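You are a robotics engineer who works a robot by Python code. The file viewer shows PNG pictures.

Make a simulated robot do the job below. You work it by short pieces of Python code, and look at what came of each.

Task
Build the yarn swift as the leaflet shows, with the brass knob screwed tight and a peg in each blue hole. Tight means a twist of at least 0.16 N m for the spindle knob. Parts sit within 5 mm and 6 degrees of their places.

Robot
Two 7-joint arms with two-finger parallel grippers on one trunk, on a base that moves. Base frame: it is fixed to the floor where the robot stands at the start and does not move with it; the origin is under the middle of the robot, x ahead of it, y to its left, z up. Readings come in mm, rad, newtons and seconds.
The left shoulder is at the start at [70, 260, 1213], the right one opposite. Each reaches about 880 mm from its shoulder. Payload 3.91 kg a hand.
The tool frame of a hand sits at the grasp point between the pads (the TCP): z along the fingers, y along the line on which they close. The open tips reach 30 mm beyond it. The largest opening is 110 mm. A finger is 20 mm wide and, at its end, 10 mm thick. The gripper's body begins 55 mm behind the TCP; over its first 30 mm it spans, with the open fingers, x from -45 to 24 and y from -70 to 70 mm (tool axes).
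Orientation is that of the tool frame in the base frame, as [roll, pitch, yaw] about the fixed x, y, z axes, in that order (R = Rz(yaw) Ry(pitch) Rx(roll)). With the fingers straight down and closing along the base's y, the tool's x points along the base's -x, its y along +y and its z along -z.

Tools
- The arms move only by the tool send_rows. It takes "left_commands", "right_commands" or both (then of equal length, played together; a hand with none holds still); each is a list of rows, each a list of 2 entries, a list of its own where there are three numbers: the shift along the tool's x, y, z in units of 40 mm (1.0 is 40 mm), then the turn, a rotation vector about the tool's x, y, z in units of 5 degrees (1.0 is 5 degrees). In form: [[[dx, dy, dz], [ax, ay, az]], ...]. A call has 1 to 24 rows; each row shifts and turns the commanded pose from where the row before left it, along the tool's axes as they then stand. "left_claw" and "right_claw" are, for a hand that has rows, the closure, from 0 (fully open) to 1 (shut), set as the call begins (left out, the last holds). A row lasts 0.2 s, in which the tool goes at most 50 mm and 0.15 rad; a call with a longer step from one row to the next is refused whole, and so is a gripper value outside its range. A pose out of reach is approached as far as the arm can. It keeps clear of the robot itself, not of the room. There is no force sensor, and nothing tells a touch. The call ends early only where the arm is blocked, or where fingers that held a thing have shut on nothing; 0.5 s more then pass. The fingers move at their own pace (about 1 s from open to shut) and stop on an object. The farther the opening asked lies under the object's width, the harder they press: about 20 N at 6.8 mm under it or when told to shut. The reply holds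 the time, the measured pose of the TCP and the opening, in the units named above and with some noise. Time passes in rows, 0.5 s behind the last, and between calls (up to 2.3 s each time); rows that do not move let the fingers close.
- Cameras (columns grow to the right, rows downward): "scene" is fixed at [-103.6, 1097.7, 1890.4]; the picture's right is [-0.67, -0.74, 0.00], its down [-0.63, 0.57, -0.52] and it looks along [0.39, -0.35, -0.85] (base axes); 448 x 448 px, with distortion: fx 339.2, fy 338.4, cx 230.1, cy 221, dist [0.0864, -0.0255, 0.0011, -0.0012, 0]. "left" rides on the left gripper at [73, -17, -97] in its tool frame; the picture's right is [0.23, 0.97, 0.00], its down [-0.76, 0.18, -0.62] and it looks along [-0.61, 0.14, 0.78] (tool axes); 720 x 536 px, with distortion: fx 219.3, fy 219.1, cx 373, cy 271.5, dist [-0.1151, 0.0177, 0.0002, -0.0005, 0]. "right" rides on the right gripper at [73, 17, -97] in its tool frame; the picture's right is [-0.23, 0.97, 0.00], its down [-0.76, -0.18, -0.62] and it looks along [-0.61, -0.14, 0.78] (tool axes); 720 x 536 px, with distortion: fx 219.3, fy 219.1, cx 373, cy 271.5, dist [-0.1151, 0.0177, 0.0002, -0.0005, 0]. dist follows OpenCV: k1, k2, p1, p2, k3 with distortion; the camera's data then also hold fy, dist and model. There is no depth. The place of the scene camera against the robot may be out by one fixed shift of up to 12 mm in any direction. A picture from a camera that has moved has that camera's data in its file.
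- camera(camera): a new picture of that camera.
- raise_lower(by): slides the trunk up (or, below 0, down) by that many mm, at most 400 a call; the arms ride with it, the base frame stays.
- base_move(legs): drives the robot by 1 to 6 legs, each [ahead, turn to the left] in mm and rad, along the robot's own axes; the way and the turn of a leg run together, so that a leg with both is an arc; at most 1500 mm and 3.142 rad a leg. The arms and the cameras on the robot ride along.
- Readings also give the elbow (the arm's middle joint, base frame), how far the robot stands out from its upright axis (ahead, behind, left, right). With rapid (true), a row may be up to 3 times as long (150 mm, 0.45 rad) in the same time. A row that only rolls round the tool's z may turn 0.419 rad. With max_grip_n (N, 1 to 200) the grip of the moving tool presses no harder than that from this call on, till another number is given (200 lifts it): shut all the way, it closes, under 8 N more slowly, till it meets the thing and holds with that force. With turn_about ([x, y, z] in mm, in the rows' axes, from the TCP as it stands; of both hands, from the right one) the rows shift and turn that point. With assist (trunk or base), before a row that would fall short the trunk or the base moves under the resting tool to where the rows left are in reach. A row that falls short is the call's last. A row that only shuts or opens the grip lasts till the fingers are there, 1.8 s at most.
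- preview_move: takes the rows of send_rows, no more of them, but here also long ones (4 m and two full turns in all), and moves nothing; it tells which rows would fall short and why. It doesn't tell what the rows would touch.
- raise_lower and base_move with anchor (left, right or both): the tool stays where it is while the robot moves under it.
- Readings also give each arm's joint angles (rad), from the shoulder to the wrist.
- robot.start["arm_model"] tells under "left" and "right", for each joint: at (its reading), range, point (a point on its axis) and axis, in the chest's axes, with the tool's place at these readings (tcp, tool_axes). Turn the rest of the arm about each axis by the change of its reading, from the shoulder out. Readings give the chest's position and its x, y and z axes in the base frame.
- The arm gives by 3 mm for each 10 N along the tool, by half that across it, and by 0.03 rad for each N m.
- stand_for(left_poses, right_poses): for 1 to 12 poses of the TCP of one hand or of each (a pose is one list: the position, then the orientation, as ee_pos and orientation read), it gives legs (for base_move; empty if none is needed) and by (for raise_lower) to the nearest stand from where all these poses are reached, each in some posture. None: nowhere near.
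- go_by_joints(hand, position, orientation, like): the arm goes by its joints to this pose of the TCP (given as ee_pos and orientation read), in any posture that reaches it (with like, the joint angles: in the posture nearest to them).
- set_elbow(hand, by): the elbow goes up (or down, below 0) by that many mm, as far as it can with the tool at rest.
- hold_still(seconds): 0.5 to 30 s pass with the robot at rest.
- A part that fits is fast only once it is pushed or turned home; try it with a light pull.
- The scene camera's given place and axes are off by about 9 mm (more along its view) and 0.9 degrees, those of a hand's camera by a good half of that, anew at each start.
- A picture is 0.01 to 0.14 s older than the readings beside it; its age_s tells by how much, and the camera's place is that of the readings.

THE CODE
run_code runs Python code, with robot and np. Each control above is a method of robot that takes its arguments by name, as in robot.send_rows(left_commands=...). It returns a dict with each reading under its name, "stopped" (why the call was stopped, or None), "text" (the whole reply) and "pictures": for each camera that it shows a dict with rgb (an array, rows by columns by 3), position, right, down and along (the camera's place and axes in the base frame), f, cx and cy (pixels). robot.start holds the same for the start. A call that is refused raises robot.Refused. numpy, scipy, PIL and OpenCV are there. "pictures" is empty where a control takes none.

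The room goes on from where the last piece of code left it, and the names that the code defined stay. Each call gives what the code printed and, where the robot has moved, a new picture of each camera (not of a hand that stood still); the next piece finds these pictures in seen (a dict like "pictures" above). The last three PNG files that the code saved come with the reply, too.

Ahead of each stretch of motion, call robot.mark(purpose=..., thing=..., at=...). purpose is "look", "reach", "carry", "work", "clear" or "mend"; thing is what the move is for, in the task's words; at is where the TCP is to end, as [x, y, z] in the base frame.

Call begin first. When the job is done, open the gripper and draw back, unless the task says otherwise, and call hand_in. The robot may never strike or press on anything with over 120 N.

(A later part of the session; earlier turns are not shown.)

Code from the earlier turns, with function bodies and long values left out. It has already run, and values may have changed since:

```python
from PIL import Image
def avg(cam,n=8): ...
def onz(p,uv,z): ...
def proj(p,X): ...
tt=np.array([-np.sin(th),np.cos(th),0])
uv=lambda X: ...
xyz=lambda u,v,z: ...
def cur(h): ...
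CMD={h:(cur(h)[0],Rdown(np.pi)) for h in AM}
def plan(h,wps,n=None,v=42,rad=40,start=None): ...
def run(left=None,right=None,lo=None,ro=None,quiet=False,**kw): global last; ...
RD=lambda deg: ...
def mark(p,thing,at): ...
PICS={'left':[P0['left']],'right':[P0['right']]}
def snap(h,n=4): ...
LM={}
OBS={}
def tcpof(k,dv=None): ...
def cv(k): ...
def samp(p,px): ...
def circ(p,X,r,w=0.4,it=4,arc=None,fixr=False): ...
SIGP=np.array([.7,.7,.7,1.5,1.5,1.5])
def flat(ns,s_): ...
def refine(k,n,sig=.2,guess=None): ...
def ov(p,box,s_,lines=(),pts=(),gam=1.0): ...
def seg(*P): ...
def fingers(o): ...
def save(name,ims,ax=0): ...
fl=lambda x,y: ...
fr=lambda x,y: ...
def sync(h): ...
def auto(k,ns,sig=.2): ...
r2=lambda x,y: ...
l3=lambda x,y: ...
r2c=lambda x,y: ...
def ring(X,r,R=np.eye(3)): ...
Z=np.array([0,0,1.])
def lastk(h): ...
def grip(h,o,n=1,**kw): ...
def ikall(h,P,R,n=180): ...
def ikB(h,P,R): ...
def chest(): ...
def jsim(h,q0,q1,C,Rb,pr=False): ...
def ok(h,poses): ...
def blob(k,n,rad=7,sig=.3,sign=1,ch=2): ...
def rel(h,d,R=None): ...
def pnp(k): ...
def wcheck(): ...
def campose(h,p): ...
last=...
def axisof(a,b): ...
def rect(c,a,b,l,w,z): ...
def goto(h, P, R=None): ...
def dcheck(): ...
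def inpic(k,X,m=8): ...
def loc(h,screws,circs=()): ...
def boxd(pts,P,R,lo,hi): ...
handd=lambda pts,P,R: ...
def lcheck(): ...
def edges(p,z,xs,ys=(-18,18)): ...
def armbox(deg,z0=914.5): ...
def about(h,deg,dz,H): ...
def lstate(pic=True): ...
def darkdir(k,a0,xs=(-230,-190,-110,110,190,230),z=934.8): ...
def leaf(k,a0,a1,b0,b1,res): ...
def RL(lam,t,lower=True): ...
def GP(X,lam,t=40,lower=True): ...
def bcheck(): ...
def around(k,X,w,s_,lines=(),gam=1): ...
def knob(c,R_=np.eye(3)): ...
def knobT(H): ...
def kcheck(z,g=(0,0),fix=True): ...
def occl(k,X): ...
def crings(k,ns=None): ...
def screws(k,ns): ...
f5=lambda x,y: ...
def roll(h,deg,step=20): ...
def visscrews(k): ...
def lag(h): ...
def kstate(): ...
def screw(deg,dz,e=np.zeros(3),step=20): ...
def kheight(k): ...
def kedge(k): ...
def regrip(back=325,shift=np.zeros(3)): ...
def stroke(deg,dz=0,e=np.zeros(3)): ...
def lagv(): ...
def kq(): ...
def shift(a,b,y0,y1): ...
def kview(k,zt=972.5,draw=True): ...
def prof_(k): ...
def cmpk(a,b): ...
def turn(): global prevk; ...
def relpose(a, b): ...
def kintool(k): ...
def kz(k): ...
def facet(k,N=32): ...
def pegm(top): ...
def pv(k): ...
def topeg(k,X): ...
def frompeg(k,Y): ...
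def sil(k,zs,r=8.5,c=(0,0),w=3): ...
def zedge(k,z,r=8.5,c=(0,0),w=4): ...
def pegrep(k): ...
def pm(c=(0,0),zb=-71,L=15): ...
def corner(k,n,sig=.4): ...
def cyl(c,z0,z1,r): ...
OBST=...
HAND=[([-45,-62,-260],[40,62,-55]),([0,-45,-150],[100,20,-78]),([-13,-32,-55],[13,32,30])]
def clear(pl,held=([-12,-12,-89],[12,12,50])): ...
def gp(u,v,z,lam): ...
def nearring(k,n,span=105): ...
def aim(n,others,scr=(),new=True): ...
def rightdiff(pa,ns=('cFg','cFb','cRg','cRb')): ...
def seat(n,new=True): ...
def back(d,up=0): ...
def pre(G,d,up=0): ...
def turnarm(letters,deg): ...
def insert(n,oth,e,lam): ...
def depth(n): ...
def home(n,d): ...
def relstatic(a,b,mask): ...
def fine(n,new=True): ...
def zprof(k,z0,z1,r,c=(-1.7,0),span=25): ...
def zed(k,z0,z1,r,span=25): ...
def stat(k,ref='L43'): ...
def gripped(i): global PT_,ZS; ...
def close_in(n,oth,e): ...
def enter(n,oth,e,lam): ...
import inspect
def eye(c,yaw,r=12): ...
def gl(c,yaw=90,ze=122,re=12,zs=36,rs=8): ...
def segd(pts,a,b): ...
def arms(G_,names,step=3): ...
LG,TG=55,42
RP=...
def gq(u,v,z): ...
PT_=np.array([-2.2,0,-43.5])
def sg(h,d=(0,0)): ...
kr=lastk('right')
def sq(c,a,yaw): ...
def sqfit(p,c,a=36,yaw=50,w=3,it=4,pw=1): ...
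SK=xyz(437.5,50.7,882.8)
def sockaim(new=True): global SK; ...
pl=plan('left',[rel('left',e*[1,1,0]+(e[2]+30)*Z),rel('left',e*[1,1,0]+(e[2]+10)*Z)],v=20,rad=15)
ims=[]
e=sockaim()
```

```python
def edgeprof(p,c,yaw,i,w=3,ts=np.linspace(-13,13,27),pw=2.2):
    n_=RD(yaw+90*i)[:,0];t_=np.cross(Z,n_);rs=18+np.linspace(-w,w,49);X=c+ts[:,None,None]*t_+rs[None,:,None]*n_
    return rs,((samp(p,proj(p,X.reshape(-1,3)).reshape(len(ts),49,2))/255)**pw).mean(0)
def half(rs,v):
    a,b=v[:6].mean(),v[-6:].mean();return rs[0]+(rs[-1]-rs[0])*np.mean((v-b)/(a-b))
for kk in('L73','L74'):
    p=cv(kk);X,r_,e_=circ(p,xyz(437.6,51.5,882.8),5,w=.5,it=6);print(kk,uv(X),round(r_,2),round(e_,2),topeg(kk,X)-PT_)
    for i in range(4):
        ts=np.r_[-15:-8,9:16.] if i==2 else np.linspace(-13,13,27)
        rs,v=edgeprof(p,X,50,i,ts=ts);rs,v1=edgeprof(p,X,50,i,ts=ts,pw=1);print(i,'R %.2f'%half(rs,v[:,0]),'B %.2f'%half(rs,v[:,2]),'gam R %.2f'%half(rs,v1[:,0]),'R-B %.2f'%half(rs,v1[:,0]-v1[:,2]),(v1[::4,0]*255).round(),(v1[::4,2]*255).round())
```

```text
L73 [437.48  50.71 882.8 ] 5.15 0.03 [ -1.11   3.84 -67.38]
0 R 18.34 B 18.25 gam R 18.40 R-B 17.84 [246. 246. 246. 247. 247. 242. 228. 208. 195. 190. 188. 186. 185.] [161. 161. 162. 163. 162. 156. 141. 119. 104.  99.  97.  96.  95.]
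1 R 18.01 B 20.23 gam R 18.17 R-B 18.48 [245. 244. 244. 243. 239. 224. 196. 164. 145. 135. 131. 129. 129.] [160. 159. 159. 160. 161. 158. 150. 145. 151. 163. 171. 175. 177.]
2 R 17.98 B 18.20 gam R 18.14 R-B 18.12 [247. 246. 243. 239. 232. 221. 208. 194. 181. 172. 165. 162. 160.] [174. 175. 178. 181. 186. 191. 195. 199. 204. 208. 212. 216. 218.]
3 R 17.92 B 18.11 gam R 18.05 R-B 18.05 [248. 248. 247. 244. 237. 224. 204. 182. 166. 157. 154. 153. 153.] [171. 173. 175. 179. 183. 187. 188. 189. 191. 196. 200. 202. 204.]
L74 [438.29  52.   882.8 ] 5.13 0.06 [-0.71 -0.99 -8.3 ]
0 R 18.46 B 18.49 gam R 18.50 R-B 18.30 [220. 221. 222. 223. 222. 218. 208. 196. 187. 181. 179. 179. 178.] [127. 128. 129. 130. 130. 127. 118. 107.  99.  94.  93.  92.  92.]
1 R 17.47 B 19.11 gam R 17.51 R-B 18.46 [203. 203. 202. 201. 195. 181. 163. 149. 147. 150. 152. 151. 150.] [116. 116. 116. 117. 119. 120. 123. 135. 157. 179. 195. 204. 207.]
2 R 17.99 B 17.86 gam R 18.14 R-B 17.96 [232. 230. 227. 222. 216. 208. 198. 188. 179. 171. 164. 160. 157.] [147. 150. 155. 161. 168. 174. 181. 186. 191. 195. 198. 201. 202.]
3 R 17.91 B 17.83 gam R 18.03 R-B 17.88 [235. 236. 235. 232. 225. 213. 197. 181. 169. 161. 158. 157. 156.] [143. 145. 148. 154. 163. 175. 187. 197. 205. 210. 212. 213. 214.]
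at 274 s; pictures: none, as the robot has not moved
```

```python
PT_=np.array([-2.2,-.1,-43.3]);SK=xyz(438.3,52,882.8)
def sockaim(new=True,arc=None):
    global SK
    if new:snap('left')
    k=lastk('left');p=cv(k);X,r_,e_=circ(p,SK,5.14,w=.45,it=7,arc=arc,fixr=arc is not None);SK=X;T=frompeg(k,PT_);P,R=tcpof(k)
    ed=[]
    for i in range(4):
        rs,v=edgeprof(p,X,50,i,ts=np.r_[-15:-10,11:16.] if i==2 else np.linspace(-13,13,27));ed.append(half(rs,v[:,0]))
    sc_=(ed[1]+ed[3])/(17.47+17.91);o=p['position'];X2=o+(X-o)/sc_
    print('hole',uv(X),round(r_,2),round(e_,2),'edges',np.round(ed,2),'to go',uv(X-T),'peg frame (height)',topeg(k,X)-PT_,'(size)',topeg(k,X2)-PT_,'tilt',uv(R@RP[:,2])[:2]*57.3,'hand-cmd',uv(P-CMD['left'][0]),'reading-cmd',uv(cur('left')[0]-CMD['left'][0]))
    print('sleeve %.2f %.2f'%(zedge(k,-25.7,8.75,(-2.2,0)),zedge(k,14.3,8.75,(-2.2,0))),'elbow',uv(np.array(last['left_elbow'])))
    ims.append(ov(p,(335,135,425,235),7,[ring(X,5.1),sq(X,36,50)]));ims.append(ov(p,(360,165,402,212),14));return X-T
ims=[];e=sockaim(False)
p_=rel('left',e*[1,1,0]+(e[2]+2)*Z);run(left=[rel('left',e*[.8,.8,0]+(e[2]+2)*.4*Z),p_,p_],quiet=True)
ims=[];e=sockaim(arc=62+np.linspace(-100,100,50));save('a.png',ims,1)
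```

```text
hole [438.28  52.01 882.8 ] 5.13 0.06 edges [18.46 17.47 17.98 17.91] to go [ 0.34 -1.08 -8.5 ] peg frame (height) [-0.71 -0.88 -8.5 ] (size) [-0.69 -0.88 -8.49] tilt [-0.15 -0.07] hand-cmd [ 1.15 -1.66 -3.85] reading-cmd [ 1.89 -1.46 -2.93]
sleeve -25.69 14.17 elbow [ 531.46  436.49 1217.5 ]
left pic 75 cam-derived [447.8   61.06 940.82] psi 55.33 [-21.87 -31.4  -42.65]
hole [438.9   51.03 882.8 ] 5.14 0.06 edges [18.82 17.75 18.05 18.03] to go [-1.99 -0.05 -3.55] peg frame (height) [-1.18  1.6  -3.55] (size) [ 0.22  1.75 -2.64] tilt [ 0.02 -0.14] hand-cmd [ 3.9  -2.63 -2.31] reading-cmd [ 4.92 -1.66 -2.83]
sleeve -25.69 14.17 elbow [ 526.7   432.29 1214.8 ]
at 274 s; pictures: scene, left, a.png
```

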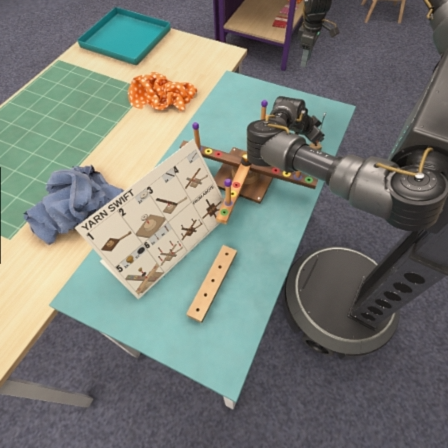

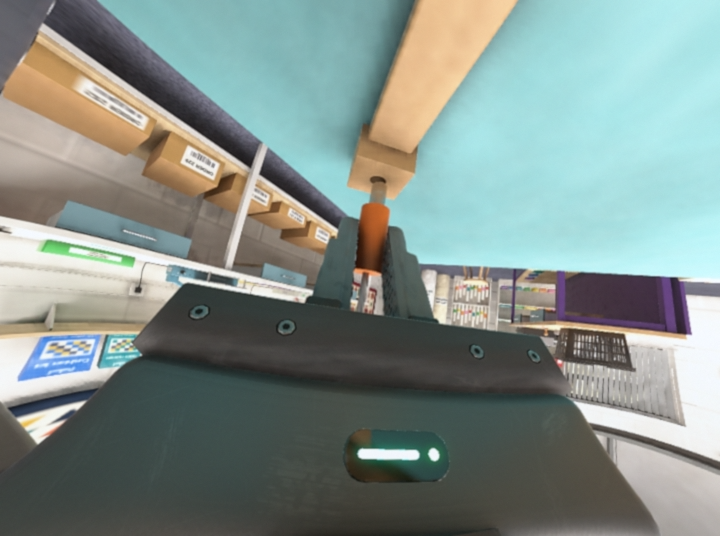

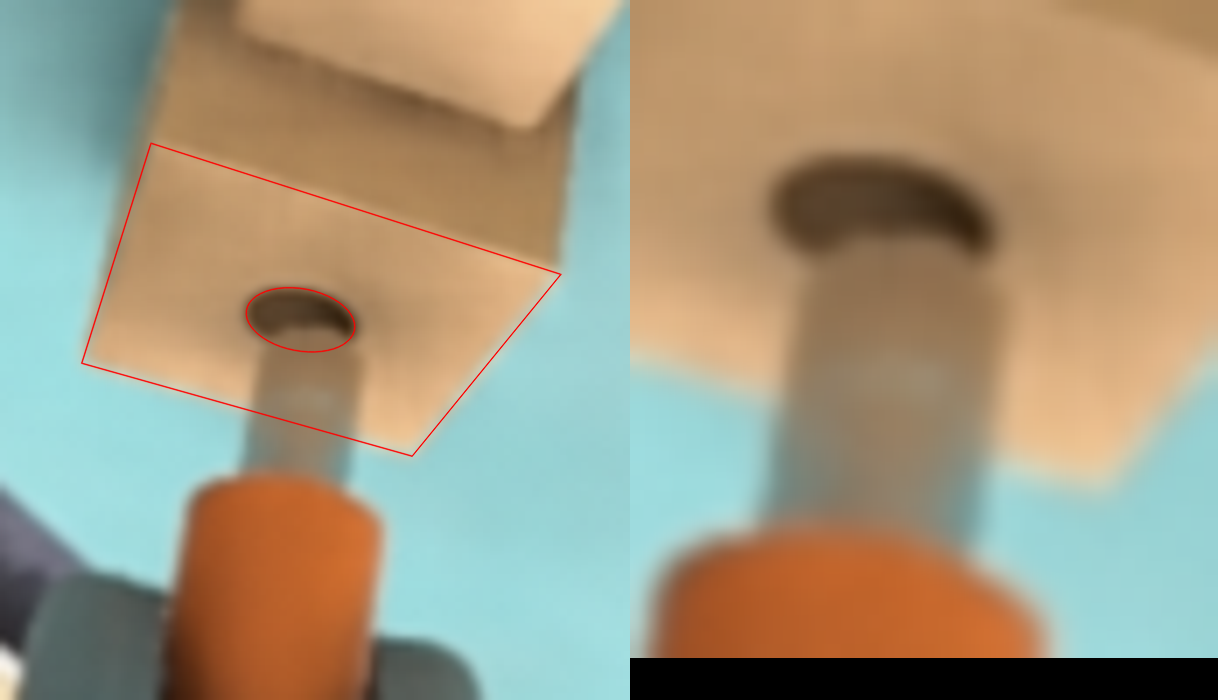

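```python
k=lastk('left');Rp=tcpof(k)[1]@RP
d_=Rp@np.array([-.3,1.7,0]);print(uv(d_))
p_=rel('left',d_*[.75,.75,0]-.6*Z);run(left=[p_,p_],quiet=True)
ims=[];e=sockaim(arc=62+np.linspace(-90,90,50));save('a.png',ims,1)
```

```text
[-1.57  0.72  0.  ]
left pic 76 cam-derived [446.13  62.72 941.53] psi 55.2 [-21.79 -31.44 -42.66]
hole [438.84  50.11 882.8 ] 5.14 0.07 edges [18.98 17.76 18.23 18.11] to go [-0.49 -2.56 -4.26] peg frame (height) [-2.39 -1.06 -4.26] (size) [-0.63 -0.83 -3.12] tilt [-0.1  -0.07] hand-cmd [ 3.41 -1.52 -1.  ] reading-cmd [ 1.93 -0.49 -1.83]
sleeve -25.69 14.17 elbow [ 527.31  436.91 1214.2 ]
at 275 s; pictures: scene, a.png
```

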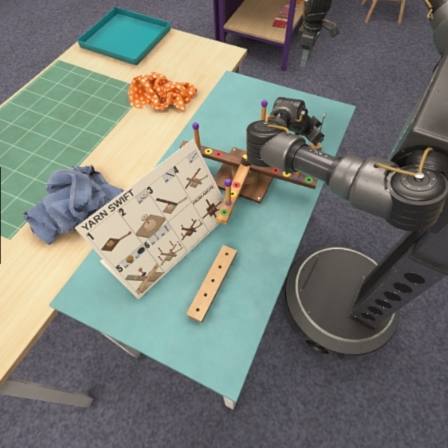

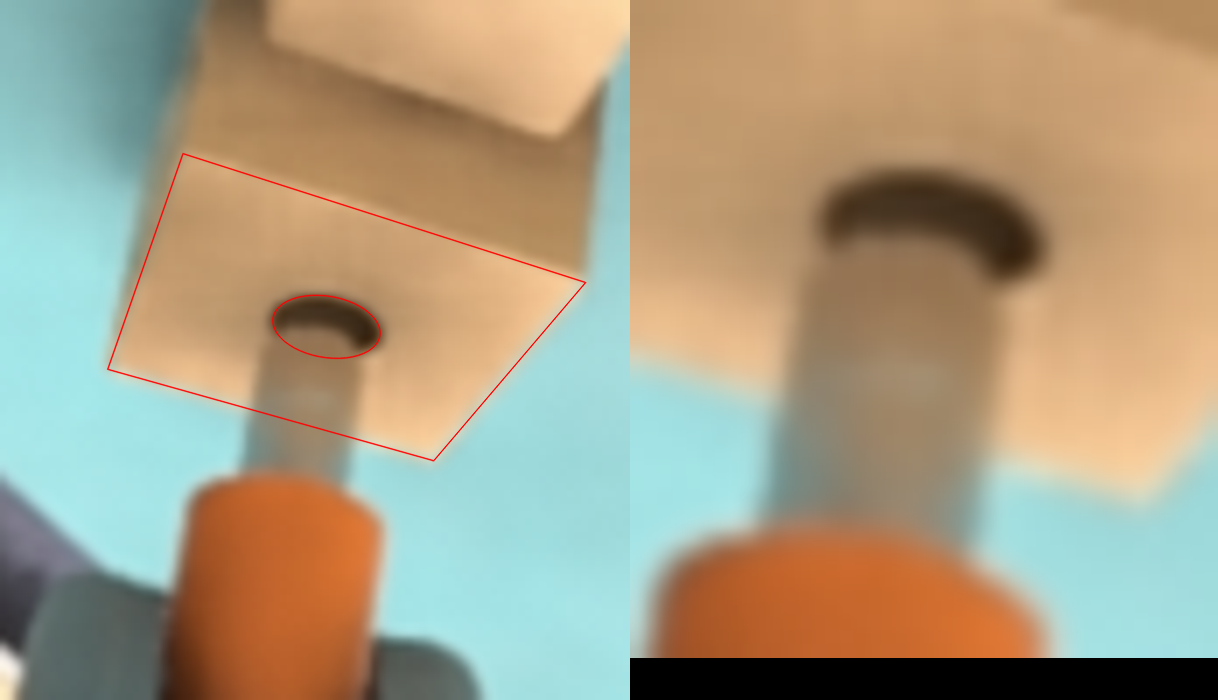

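```python
d_=Rp@np.array([-.8,-.35,0])
mark('work','yarn guide',rel('left',-21*Z)[0])
run(left=[rel('left',d_*[1,1,0]-z*Z) for z in(1.3,3,5,7)],quiet=True)
snap('left');k=lastk('left');p=cv(k)
def sockstate(k):
    global SK
    p=cv(k);X=SK.copy();e1,e2=RD(50)[:,0],RD(140)[:,0]
    for it in range(6):
        ed=[]
        for i in range(4):
            rs,v=edgeprof(p,X,50,i,w=5 if it<2 else 3,ts=np.r_[-16:-12,13:17.] if i==2 else np.linspace(-13,13,27));ed.append(half(rs,v[:,0]))
        X=X+e1*np.clip((ed[0]-ed[2]-.5)/2,-2,2)+e2*np.clip((ed[1]-ed[3]+.35)/2,-2,2)
    SK=X;sc_=(ed[1]+ed[3])/(17.47+17.91);o=p['position'];X2=o+(X-o)/sc_;P,R=tcpof(k)
    o2=pv(k)['position'];Yh=topeg(k,X);Y=o2+(Yh-o2)*(PT_[0]-o2[0])/(Yh-o2)[0]
    print('block',uv(X),np.round(ed,2),'(height)',Yh-PT_,'(size)',topeg(k,X2)-PT_,'(if centred)',Y-PT_,'tilt',uv(R@RP[:,2])[:2]*57.3,'hand-cmd',uv(P-CMD['left'][0]),'reading-cmd',uv(cur('left')[0]-CMD['left'][0]))
    print('sleeve %.2f %.2f'%(zedge(k,-25.7,8.75,(-2.2,0)),zedge(k,14.3,8.75,(-2.2,0))),'elbow',uv(np.array(last['left_elbow'])))
    save('a.png',[ov(p,(335,145,425,245),7,[ring(X,5.1),sq(X,36,50)]),ov(p,(355,172,402,222),14)],1);return (Y-PT_)
sockstate(k)
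```

```text
left pic 77 cam-derived [445.09  61.33 932.63] psi 55.08 [-21.72 -31.43 -42.7 ]
block [439.12  51.51 882.8 ] [18.64 17.52 18.14 17.86] (height) [ 0.61 -0.48  4.66] (size) [ 0.61 -0.48  4.66] (if centred) [-0.   -0.55  4.3 ] tilt [-0.21 -0.07] hand-cmd [ 2.54 -2.05 -2.9 ] reading-cmd [ 3.24 -1.07 -3.43]
sleeve -25.65 14.18 elbow [ 527.33  432.25 1213.  ]
at 276 s; pictures: scene, left, a.png
```

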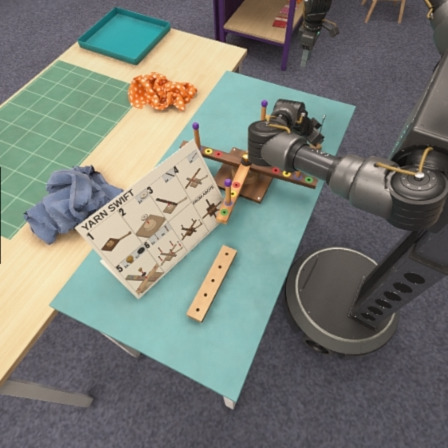

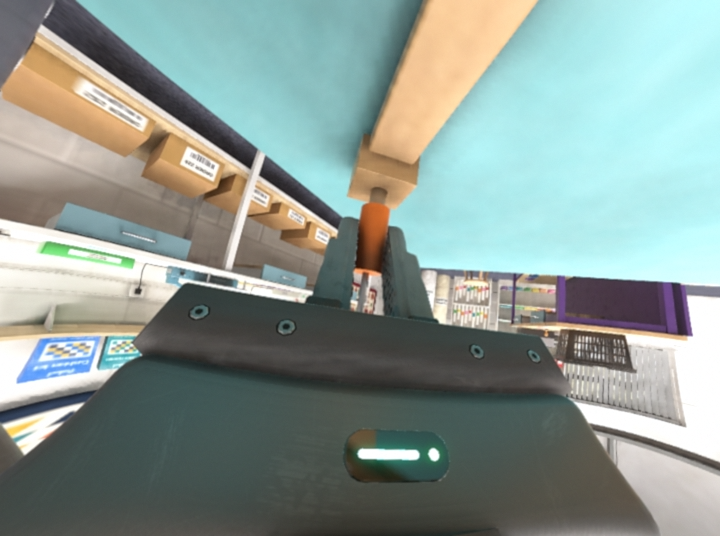

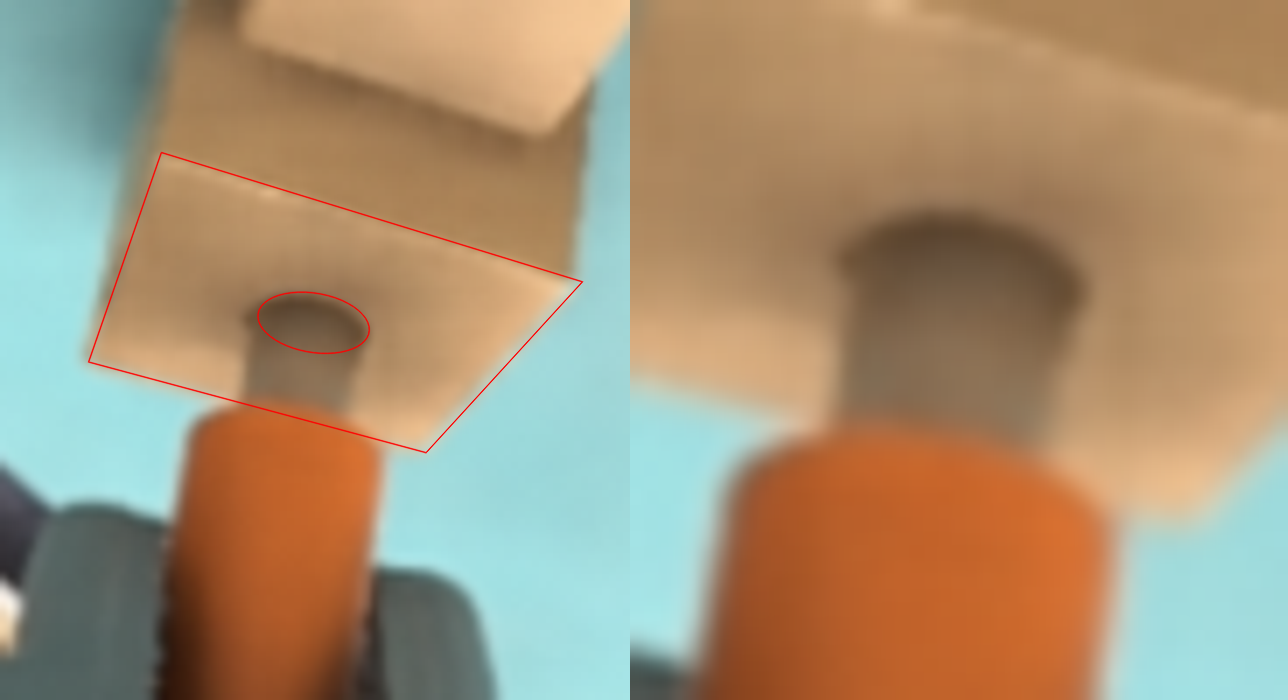

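```python
run(left=[rel('left',-z*Z) for z in(3,7.5,11.5,14,15.3)],quiet=True)
snap('left');k=lastk('left');sockstate(k)
```

```text
left pic 78 cam-derived [445.92  61.51 920.26] psi 55.01 [-21.86 -31.61 -42.5 ]
block [437.59  48.11 882.8 ] [18.47 18.61 18.24 20.95] (height) [-3.44 -0.62 16.95] (size) [10.19  1.04 23.49] (if centred) [-0.  -0.2 18.6] tilt [-0.06  0.19] hand-cmd [ 3.37 -1.87  0.03] reading-cmd [ 4.16 -0.16  0.37]
sleeve -25.79 14.18 elbow [ 521.51  430.97 1203.1 ]
at 277 s; pictures: scene, left, a.png
```

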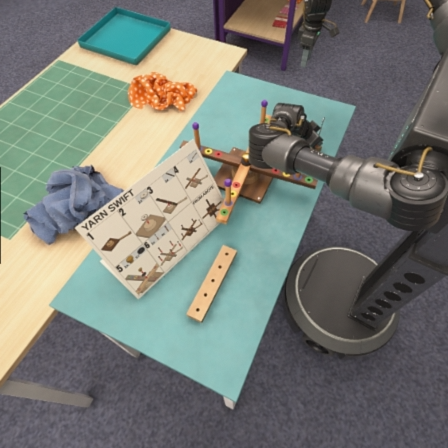

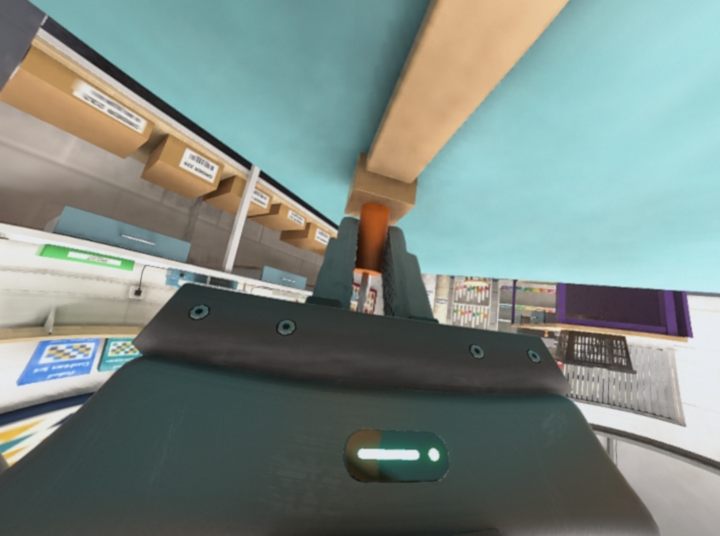

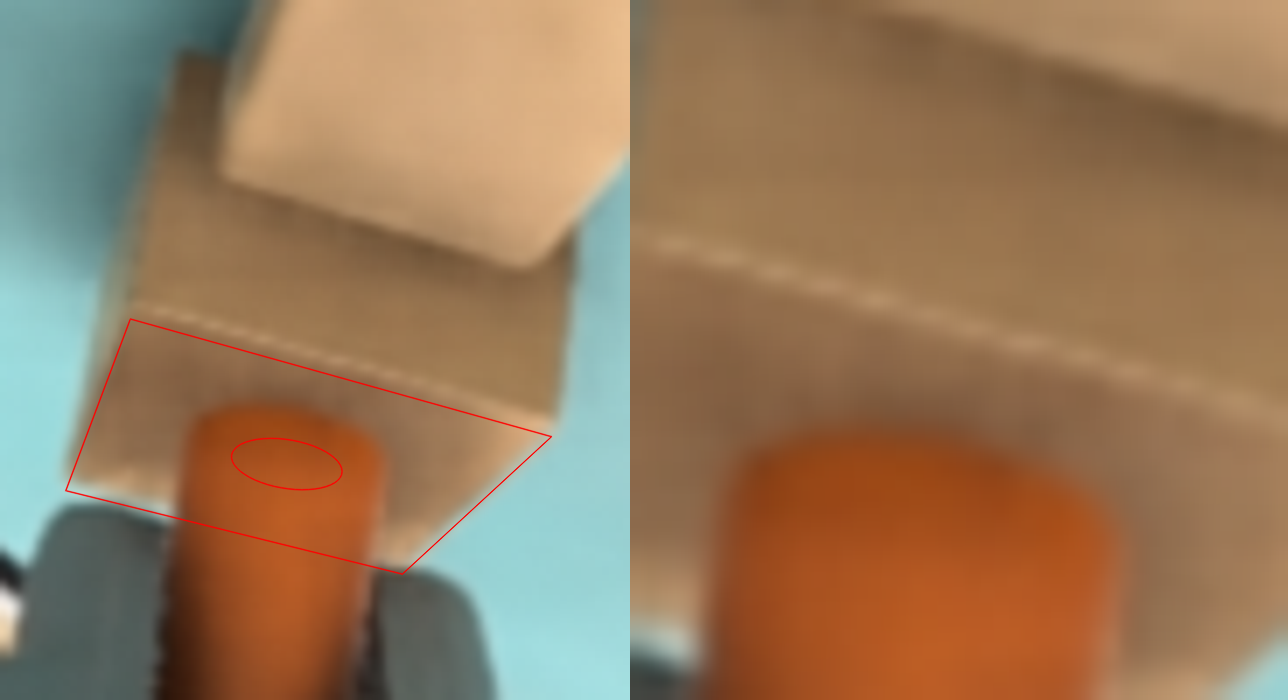

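```python
p=cv(k);X=frompeg(k,[-2.2,-.1,-25.7]);print(uv(X))
for i in range(4):
    rs,v=edgeprof(p,X,50,i,w=6,ts=np.r_[-16:-12,13:17.] if i==2 else np.linspace(-13,13,27),pw=1);print(i,rs[::3],(v[::3,0]*255).round(),(v[::3,2]*255).round())
p7=cv('L77');rs,v=edgeprof(p7,circ(p7,xyz(439,51.5,882.8),5.1,arc=62+np.linspace(-80,80,50),fixr=True)[0],50,0,w=6,pw=1);print((v[::3,0]*255).round())
save('a.png',[ov(p,(335,145,425,245),9,[ring(X,8.75),sq(X,36,50)])],1)
```

```text
[439.05  51.29 883.44]
0 [12.   12.75 13.5  14.25 15.   15.75 16.5  17.25 18.   18.75 19.5  20.25 21.   21.75 22.5  23.25 24.  ] [142. 144. 146. 148. 149. 152. 157. 166. 173. 169. 163. 159. 158. 158. 158. 157. 156.] [75. 76. 78. 78. 79. 80. 85. 92. 98. 94. 87. 83. 83. 83. 82. 81. 81.]
1 [12.   12.75 13.5  14.25 15.   15.75 16.5  17.25 18.   18.75 19.5  20.25 21.   21.75 22.5  23.25 24.  ] [142. 142. 143. 144. 145. 144. 142. 139. 146. 153. 158. 157. 155. 154. 154. 154. 155.] [ 76.  76.  76.  77.  78.  78.  79.  92. 128. 169. 202. 216. 218. 219. 219. 219. 219.]
2 [12.   12.75 13.5  14.25 15.   15.75 16.5  17.25 18.   18.75 19.5  20.25 21.   21.75 22.5  23.25 24.  ] [173. 175. 177. 178. 179. 179. 178. 176. 172. 166. 158. 149. 141. 131. 124. 119. 118.] [ 98. 100. 102. 105. 108. 113. 119. 124. 128. 128. 125. 119. 110.  99.  88.  81.  76.]
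3 [12.   12.75 13.5  14.25 15.   15.75 16.5  17.25 18.   18.75 19.5  20.25 21.   21.75 22.5  23.25 24.  ] [159. 160. 163. 167. 174. 179. 181. 179. 176. 169. 159. 153. 151. 151. 152. 152. 152.] [ 81.  86.  90.  93.  98. 103. 111. 129. 159. 188. 203. 208. 210. 210. 210. 211. 211.]
[185. 187. 189. 190. 191. 193. 197. 201. 196. 183. 175. 174. 174. 173. 172. 171. 170.]
at 277 s; pictures: a.png
```

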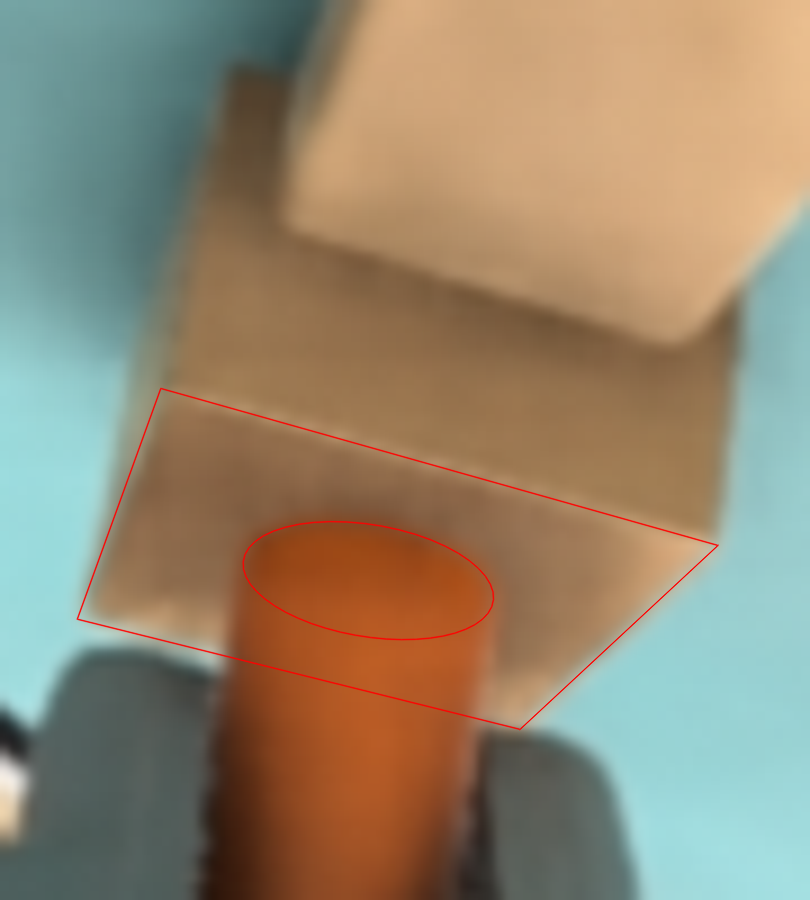

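```python
GS=xyz(439,51.3,883)
OBST['guide']=np.vstack([cyl(GS,883,923,9),cyl(GS,923,995,1.5),eye(GS+123*Z,90,12)])
pl=plan('left',[back(70,4),back(88,60)],v=36,rad=25)
for p in pl:print(uv(p[0]).round(),{n:round(handd(OBST[n],*p)) for n in('near','right','knob','cross')},[round(boxd(OBST['guide'],*p,*b)) for b in HAND])
if ok('left',pl):
    mark('clear','yarn guide',pl[-1][0])
    run(left=[rel('left',2*Z)],quiet=True);grip('left',46,quiet=True)
    run(left=pl);snap('left');k=lastk('left')
    save('a.png',[around(k,GS+70*Z,100,5,gl(GS,90,123,10,40,8.75)),around(k,GS+70*Z,100,5)],1)
```

```text
[447.  70. 930.] {'near': 42, 'right': 76, 'knob': 96, 'cross': 38} [14, 65, 0]
[457.  84. 950.] {'near': 42, 'right': 76, 'knob': 83, 'cross': 39} [33, 79, 6]
[467.  99. 976.] {'near': 43, 'right': 76, 'knob': 79, 'cross': 43} [61, 101, 24]
[ 473.  106. 1007.] {'near': 46, 'right': 76, 'knob': 93, 'cross': 67} [88, 120, 26]
[ 475.  110. 1033.] {'near': 51, 'right': 77, 'knob': 106, 'cross': 90} [110, 137, 31]
[ 476.  112. 1046.] {'near': 55, 'right': 78, 'knob': 113, 'cross': 102} [121, 146, 38]
every row is in reach
t 280.2 stopped None
left uv [ 478.22  108.97 1041.9 ] psi 55.23 zax [-21.55 -31.61 -42.66] open 45.9 q [ 1.52  0.02 -1.75  1.61 -0.73  0.28  1.14] cmd [ 476.33  111.61 1045.63]
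right uv [ 596.75 -188.89 1071.6 ] psi -178.42 zax [  0.29  -0.03 -57.3 ] open 42.8 q [ 1.93  0.81 -2.15  1.51 -1.26  0.26  2.12] cmd [ 600. -190. 1070.]
left pic 79 cam-derived [ 479.56  109.77 1040.3 ] psi 55.12 [-21.54 -31.44 -42.78]
L79 (np.int64(271), np.int64(87), np.int64(471), np.int64(287)) 5
L79 (np.int64(271), np.int64(87), np.int64(471), np.int64(287)) 5
at 280 s; pictures: scene, left, a.png
```

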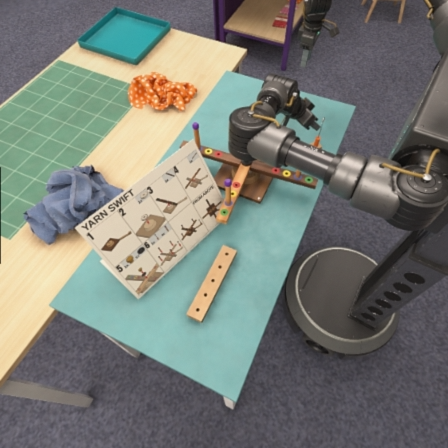

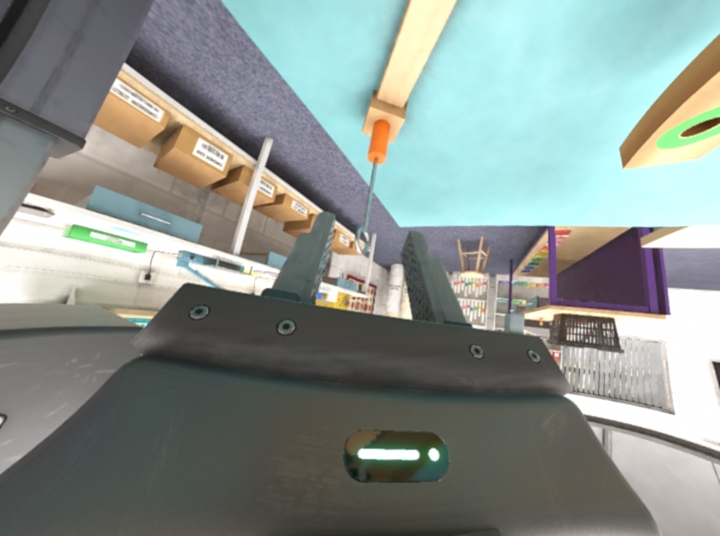

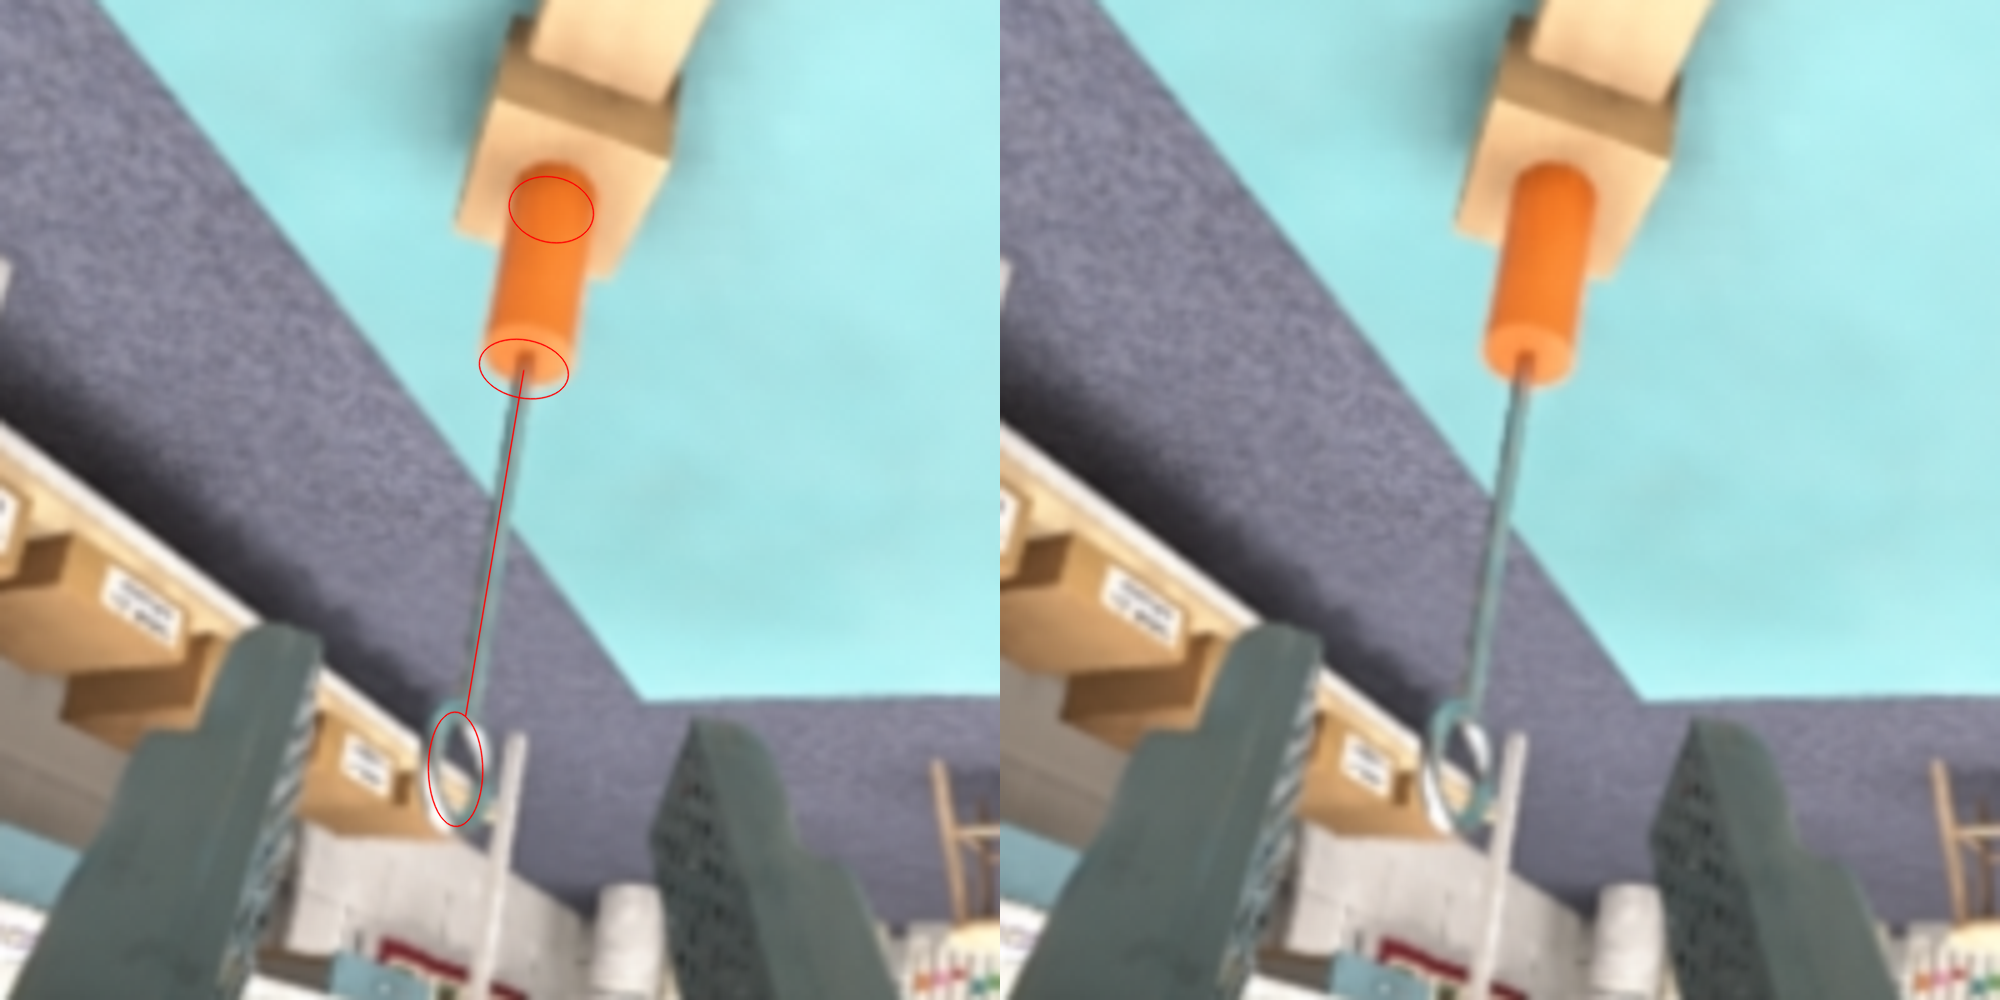

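```python
FIN=GP(xyz(470,600,1200),112,TG)
pl=plan('left',[rel('left',115*Z+15*tt),FIN],v=44,rad=80);print(len(pl));clear(pl,None)
if ok('left',pl):
    mark('clear','yarn swift',FIN[0])
    run(left=pl);snap('left',6);k=lastk('left');print('elbow',uv(np.array(last['left_elbow'])))
    save('a.png',[ov(cv(k),(160,40,560,320),4)[::-1,::-1]],1)
    s_=avg('scene',8);save('b.png',[ov(s_,(160,80,350,240),6)],1)
```

```text
15
{'leaf': (224, 999), 'back': (226, 999), 'cross': (119, 999), 'knob': (123, 999), 'far': (232, 999), 'right': (82, 999), 'near': (58, 999), 'left': (153, 999), 'guide': (50, 999)}
every row is in reach
t 284.9 stopped None
left uv [ 467.71  514.58 1201.  ] psi 101.18 zax [  7.34 -37.59 -42.62] open 45.9 q [ 2.68  1.21 -2.56  2.51 -0.6   0.28  1.65] cmd [ 466.24  609.31 1211.15]
right uv [ 596.39 -188.19 1071.7 ] psi -178.42 zax [  0.29  -0.03 -57.3 ] open 42.8 q [ 1.93  0.81 -2.15  1.51 -1.26  0.26  2.12] cmd [ 600. -190. 1070.]
left pic 80 cam-derived [ 469.06  512.12 1201.79] psi 101.17 [  7.28 -37.67 -42.56]
elbow [ 299.68  883.9  1437.5 ]
at 285 s; pictures: scene, left, a.png, b.png
```

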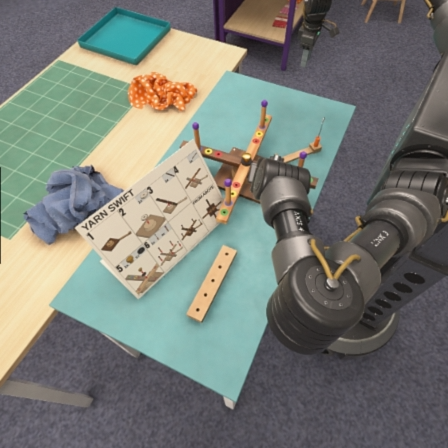

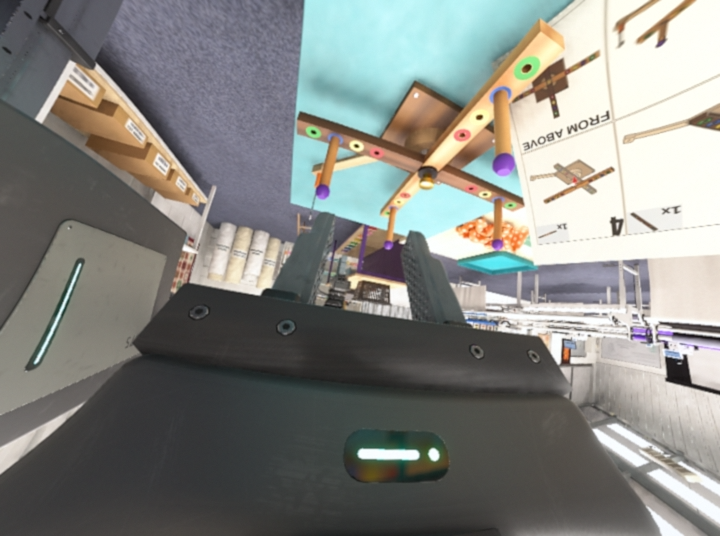

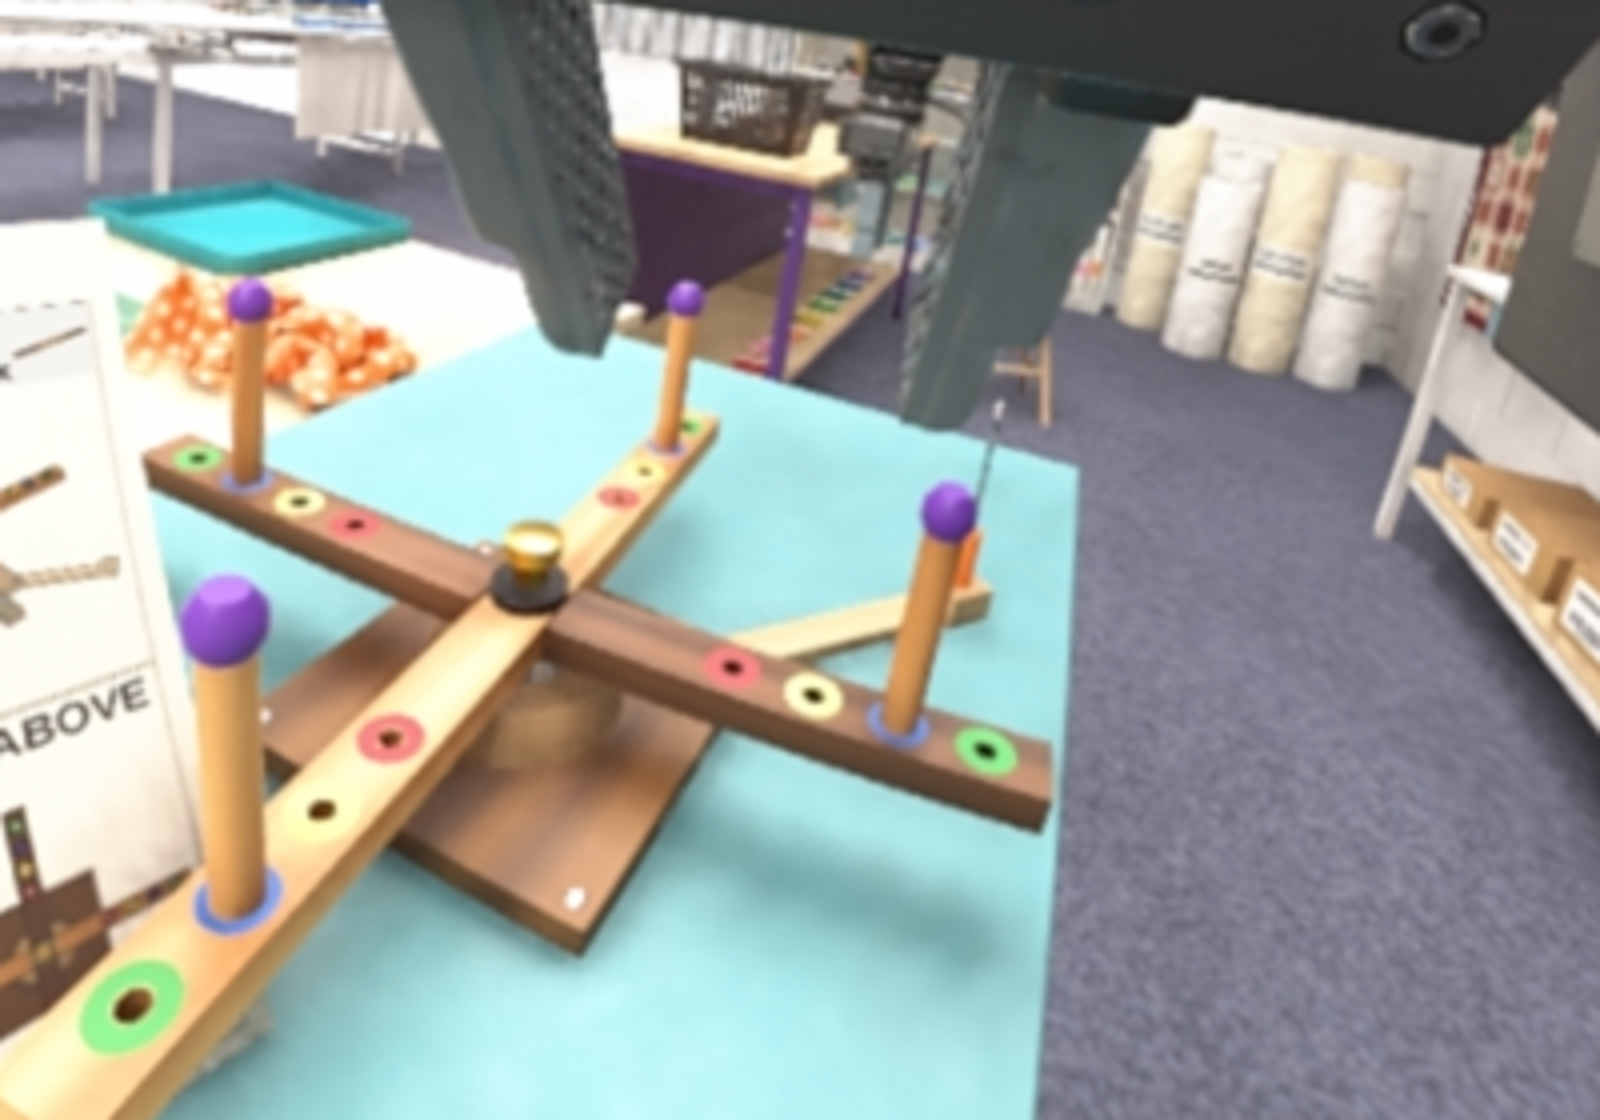

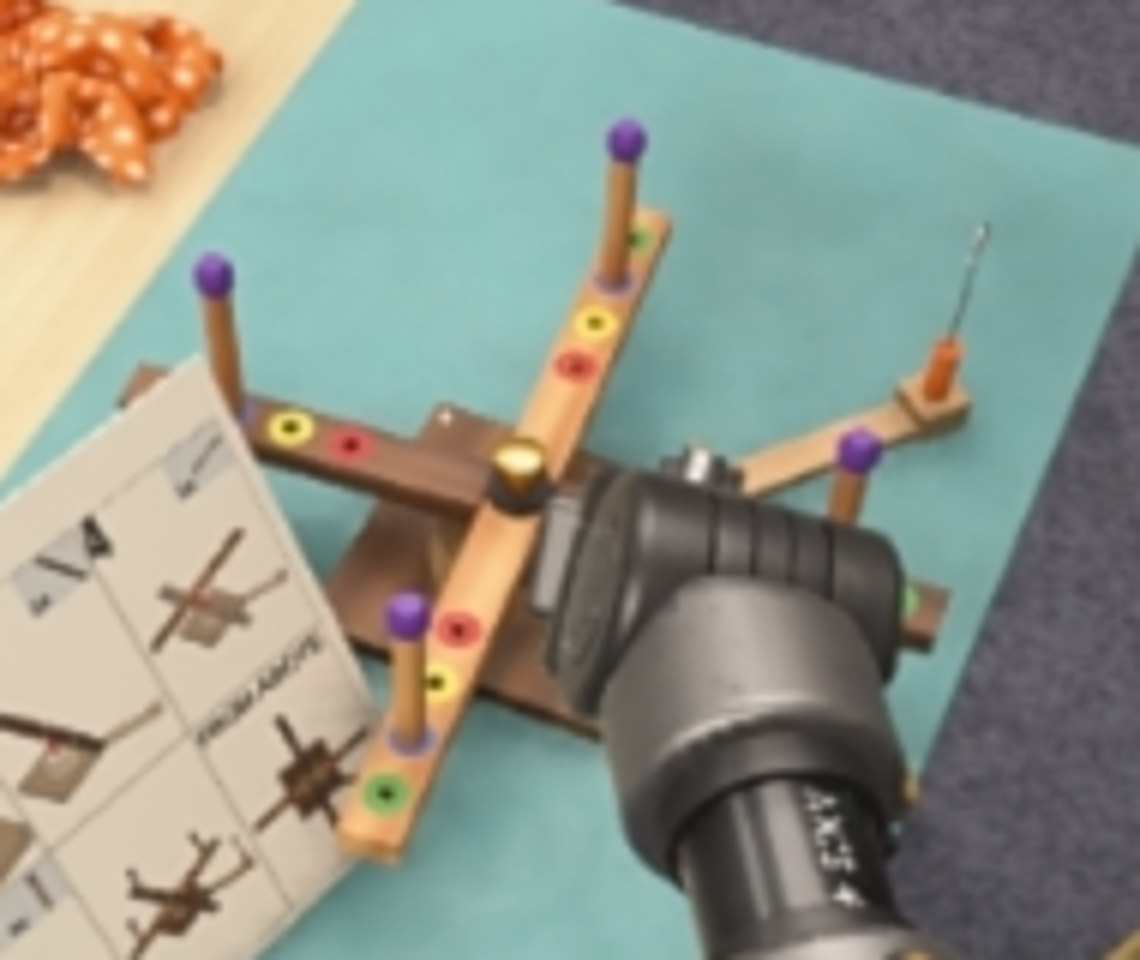

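```python
print(last['text']);CMD['left']=cur('left')
print({n:round(handd(pts,*cur('left'))) for n,pts in OBST.items()},{n:round(handd(pts,*cur('right'))) for n,pts in OBST.items()})
ns=['cLr','cLy','cLg','cNr','cNy','cNg','cFr','cFy','cFg','cRr']
print(crings(k,ns));screws(k,['s2']);pnp(k);print(crings(k,ns));pnp(k)
p=cv(k)
for n in ns+['s2']:
    if (k,n) in OBS:print(n,uv(onz(p,OBS[(k,n)][0],LM[n][2])-LM[n]).round(1))
L=[]
for n in('cLb','cNb','cFb','cRb'):
    X=LM[n]*[1,1,0]+936*Z;L+=[ring(X,8.75),ring(X+100*Z,8.75),ring(X+122*Z,6)]
L+=gl(LM['sock'],90,123,10,40,8.75)
save('a.png',[ov(p,(290,40,550,270),6,L)[::-1,::-1]],1)
snap('right');kr=lastk('right');print(crings(kr,['cRr','cRy','cRg']));pnp(kr)
save('b.png',[ov(cv(kr),(530,130,720,330),5,[l for l in L[6:12]])],1)
save('c.png',[np.array(Image.fromarray(robot.start['pictures']['scene']['rgb']).resize((896,896),Image.BICUBIC)),ov(s_,(0,0,448,448),2)],1)
```

```text
time_s: 284.9
left_ee_pos: [236.3, 654.0, 1201.0]
left_orientation: [-3.14, 0.732, 2.157]
left_opening: 45.9
left_joint angles: [2.679, 1.213, -2.559, 2.512, -0.599, 0.283, 1.649]
left_elbow: [-59.8, 931.4, 1437.5]
left hand out of reach, approached as far as the arm can: row 13 (row 13: joint 3, 4 at its end (1 is at the shoulder); short by 44.0 mm and 0.087 rad)
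right_ee_pos: [623.1, 53.3, 1071.7]
right_orientation: [-3.141, 0.005, -2.723]
right_opening: 42.8
right_joint angles: [1.93, 0.813, -2.155, 1.515, -1.262, 0.258, 2.121]
right_elbow: [441.6, -91.2, 1393.8]
left joints allow a turn about the tool's z of: [4.538, -1.222]
trunk travel left (down, up): [-823.0, 117.0]
robot x, y, heading: [-31.6, 301.4, 0.298]
stands out: [607.0, 284.0, 685.0, 599.0]
chest position: [-34.7, 302.9, 1312.2]
chest axes: [[0.9558, 0.2941, 0.0001], [-0.2941, 0.9558, -0.0001], [-0.0002, 0.0, 1.0]]
{'leaf': 260, 'back': 275, 'cross': 253, 'knob': 313, 'far': 383, 'right': 428, 'near': 236, 'left': 161, 'guide': 453} {'leaf': 562, 'back': 562, 'cross': 213, 'knob': 426, 'far': 459, 'right': 224, 'near': 408, 'left': 594, 'guide': 234}
['cLr', 'cLg', 'cNg']
pnp L80 [-0.03  1.64 -0.14  1.02  1.94  1.24] res 4.58 tcp [ 469.66  513.65 1201.65]
['cLr', 'cLg', 'cNg']
pnp L80 [-0.03  1.64 -0.14  1.03  1.94  1.22] res 4.57 tcp [ 469.66  513.65 1201.64]
cLr [ 0.6 -0.6  0. ]
cLg [-0.3  0.   0. ]
cNg [-0.2  1.   0. ]
s2 [ 1.5 -2.   0. ]
right pic 67 cam-derived [ 596.1  -187.78 1072.16] psi -178.22 [  0.19  -0.03 -57.3 ]
['cRr', 'cRg']
pnp R67 [-1.36  0.54 -0.46 -0.43  0.41 -0.62] res 3.22 tcp [ 595.05 -186.76 1071.7 ]
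at 285 s; pictures: a.png, b.png, c.png
```

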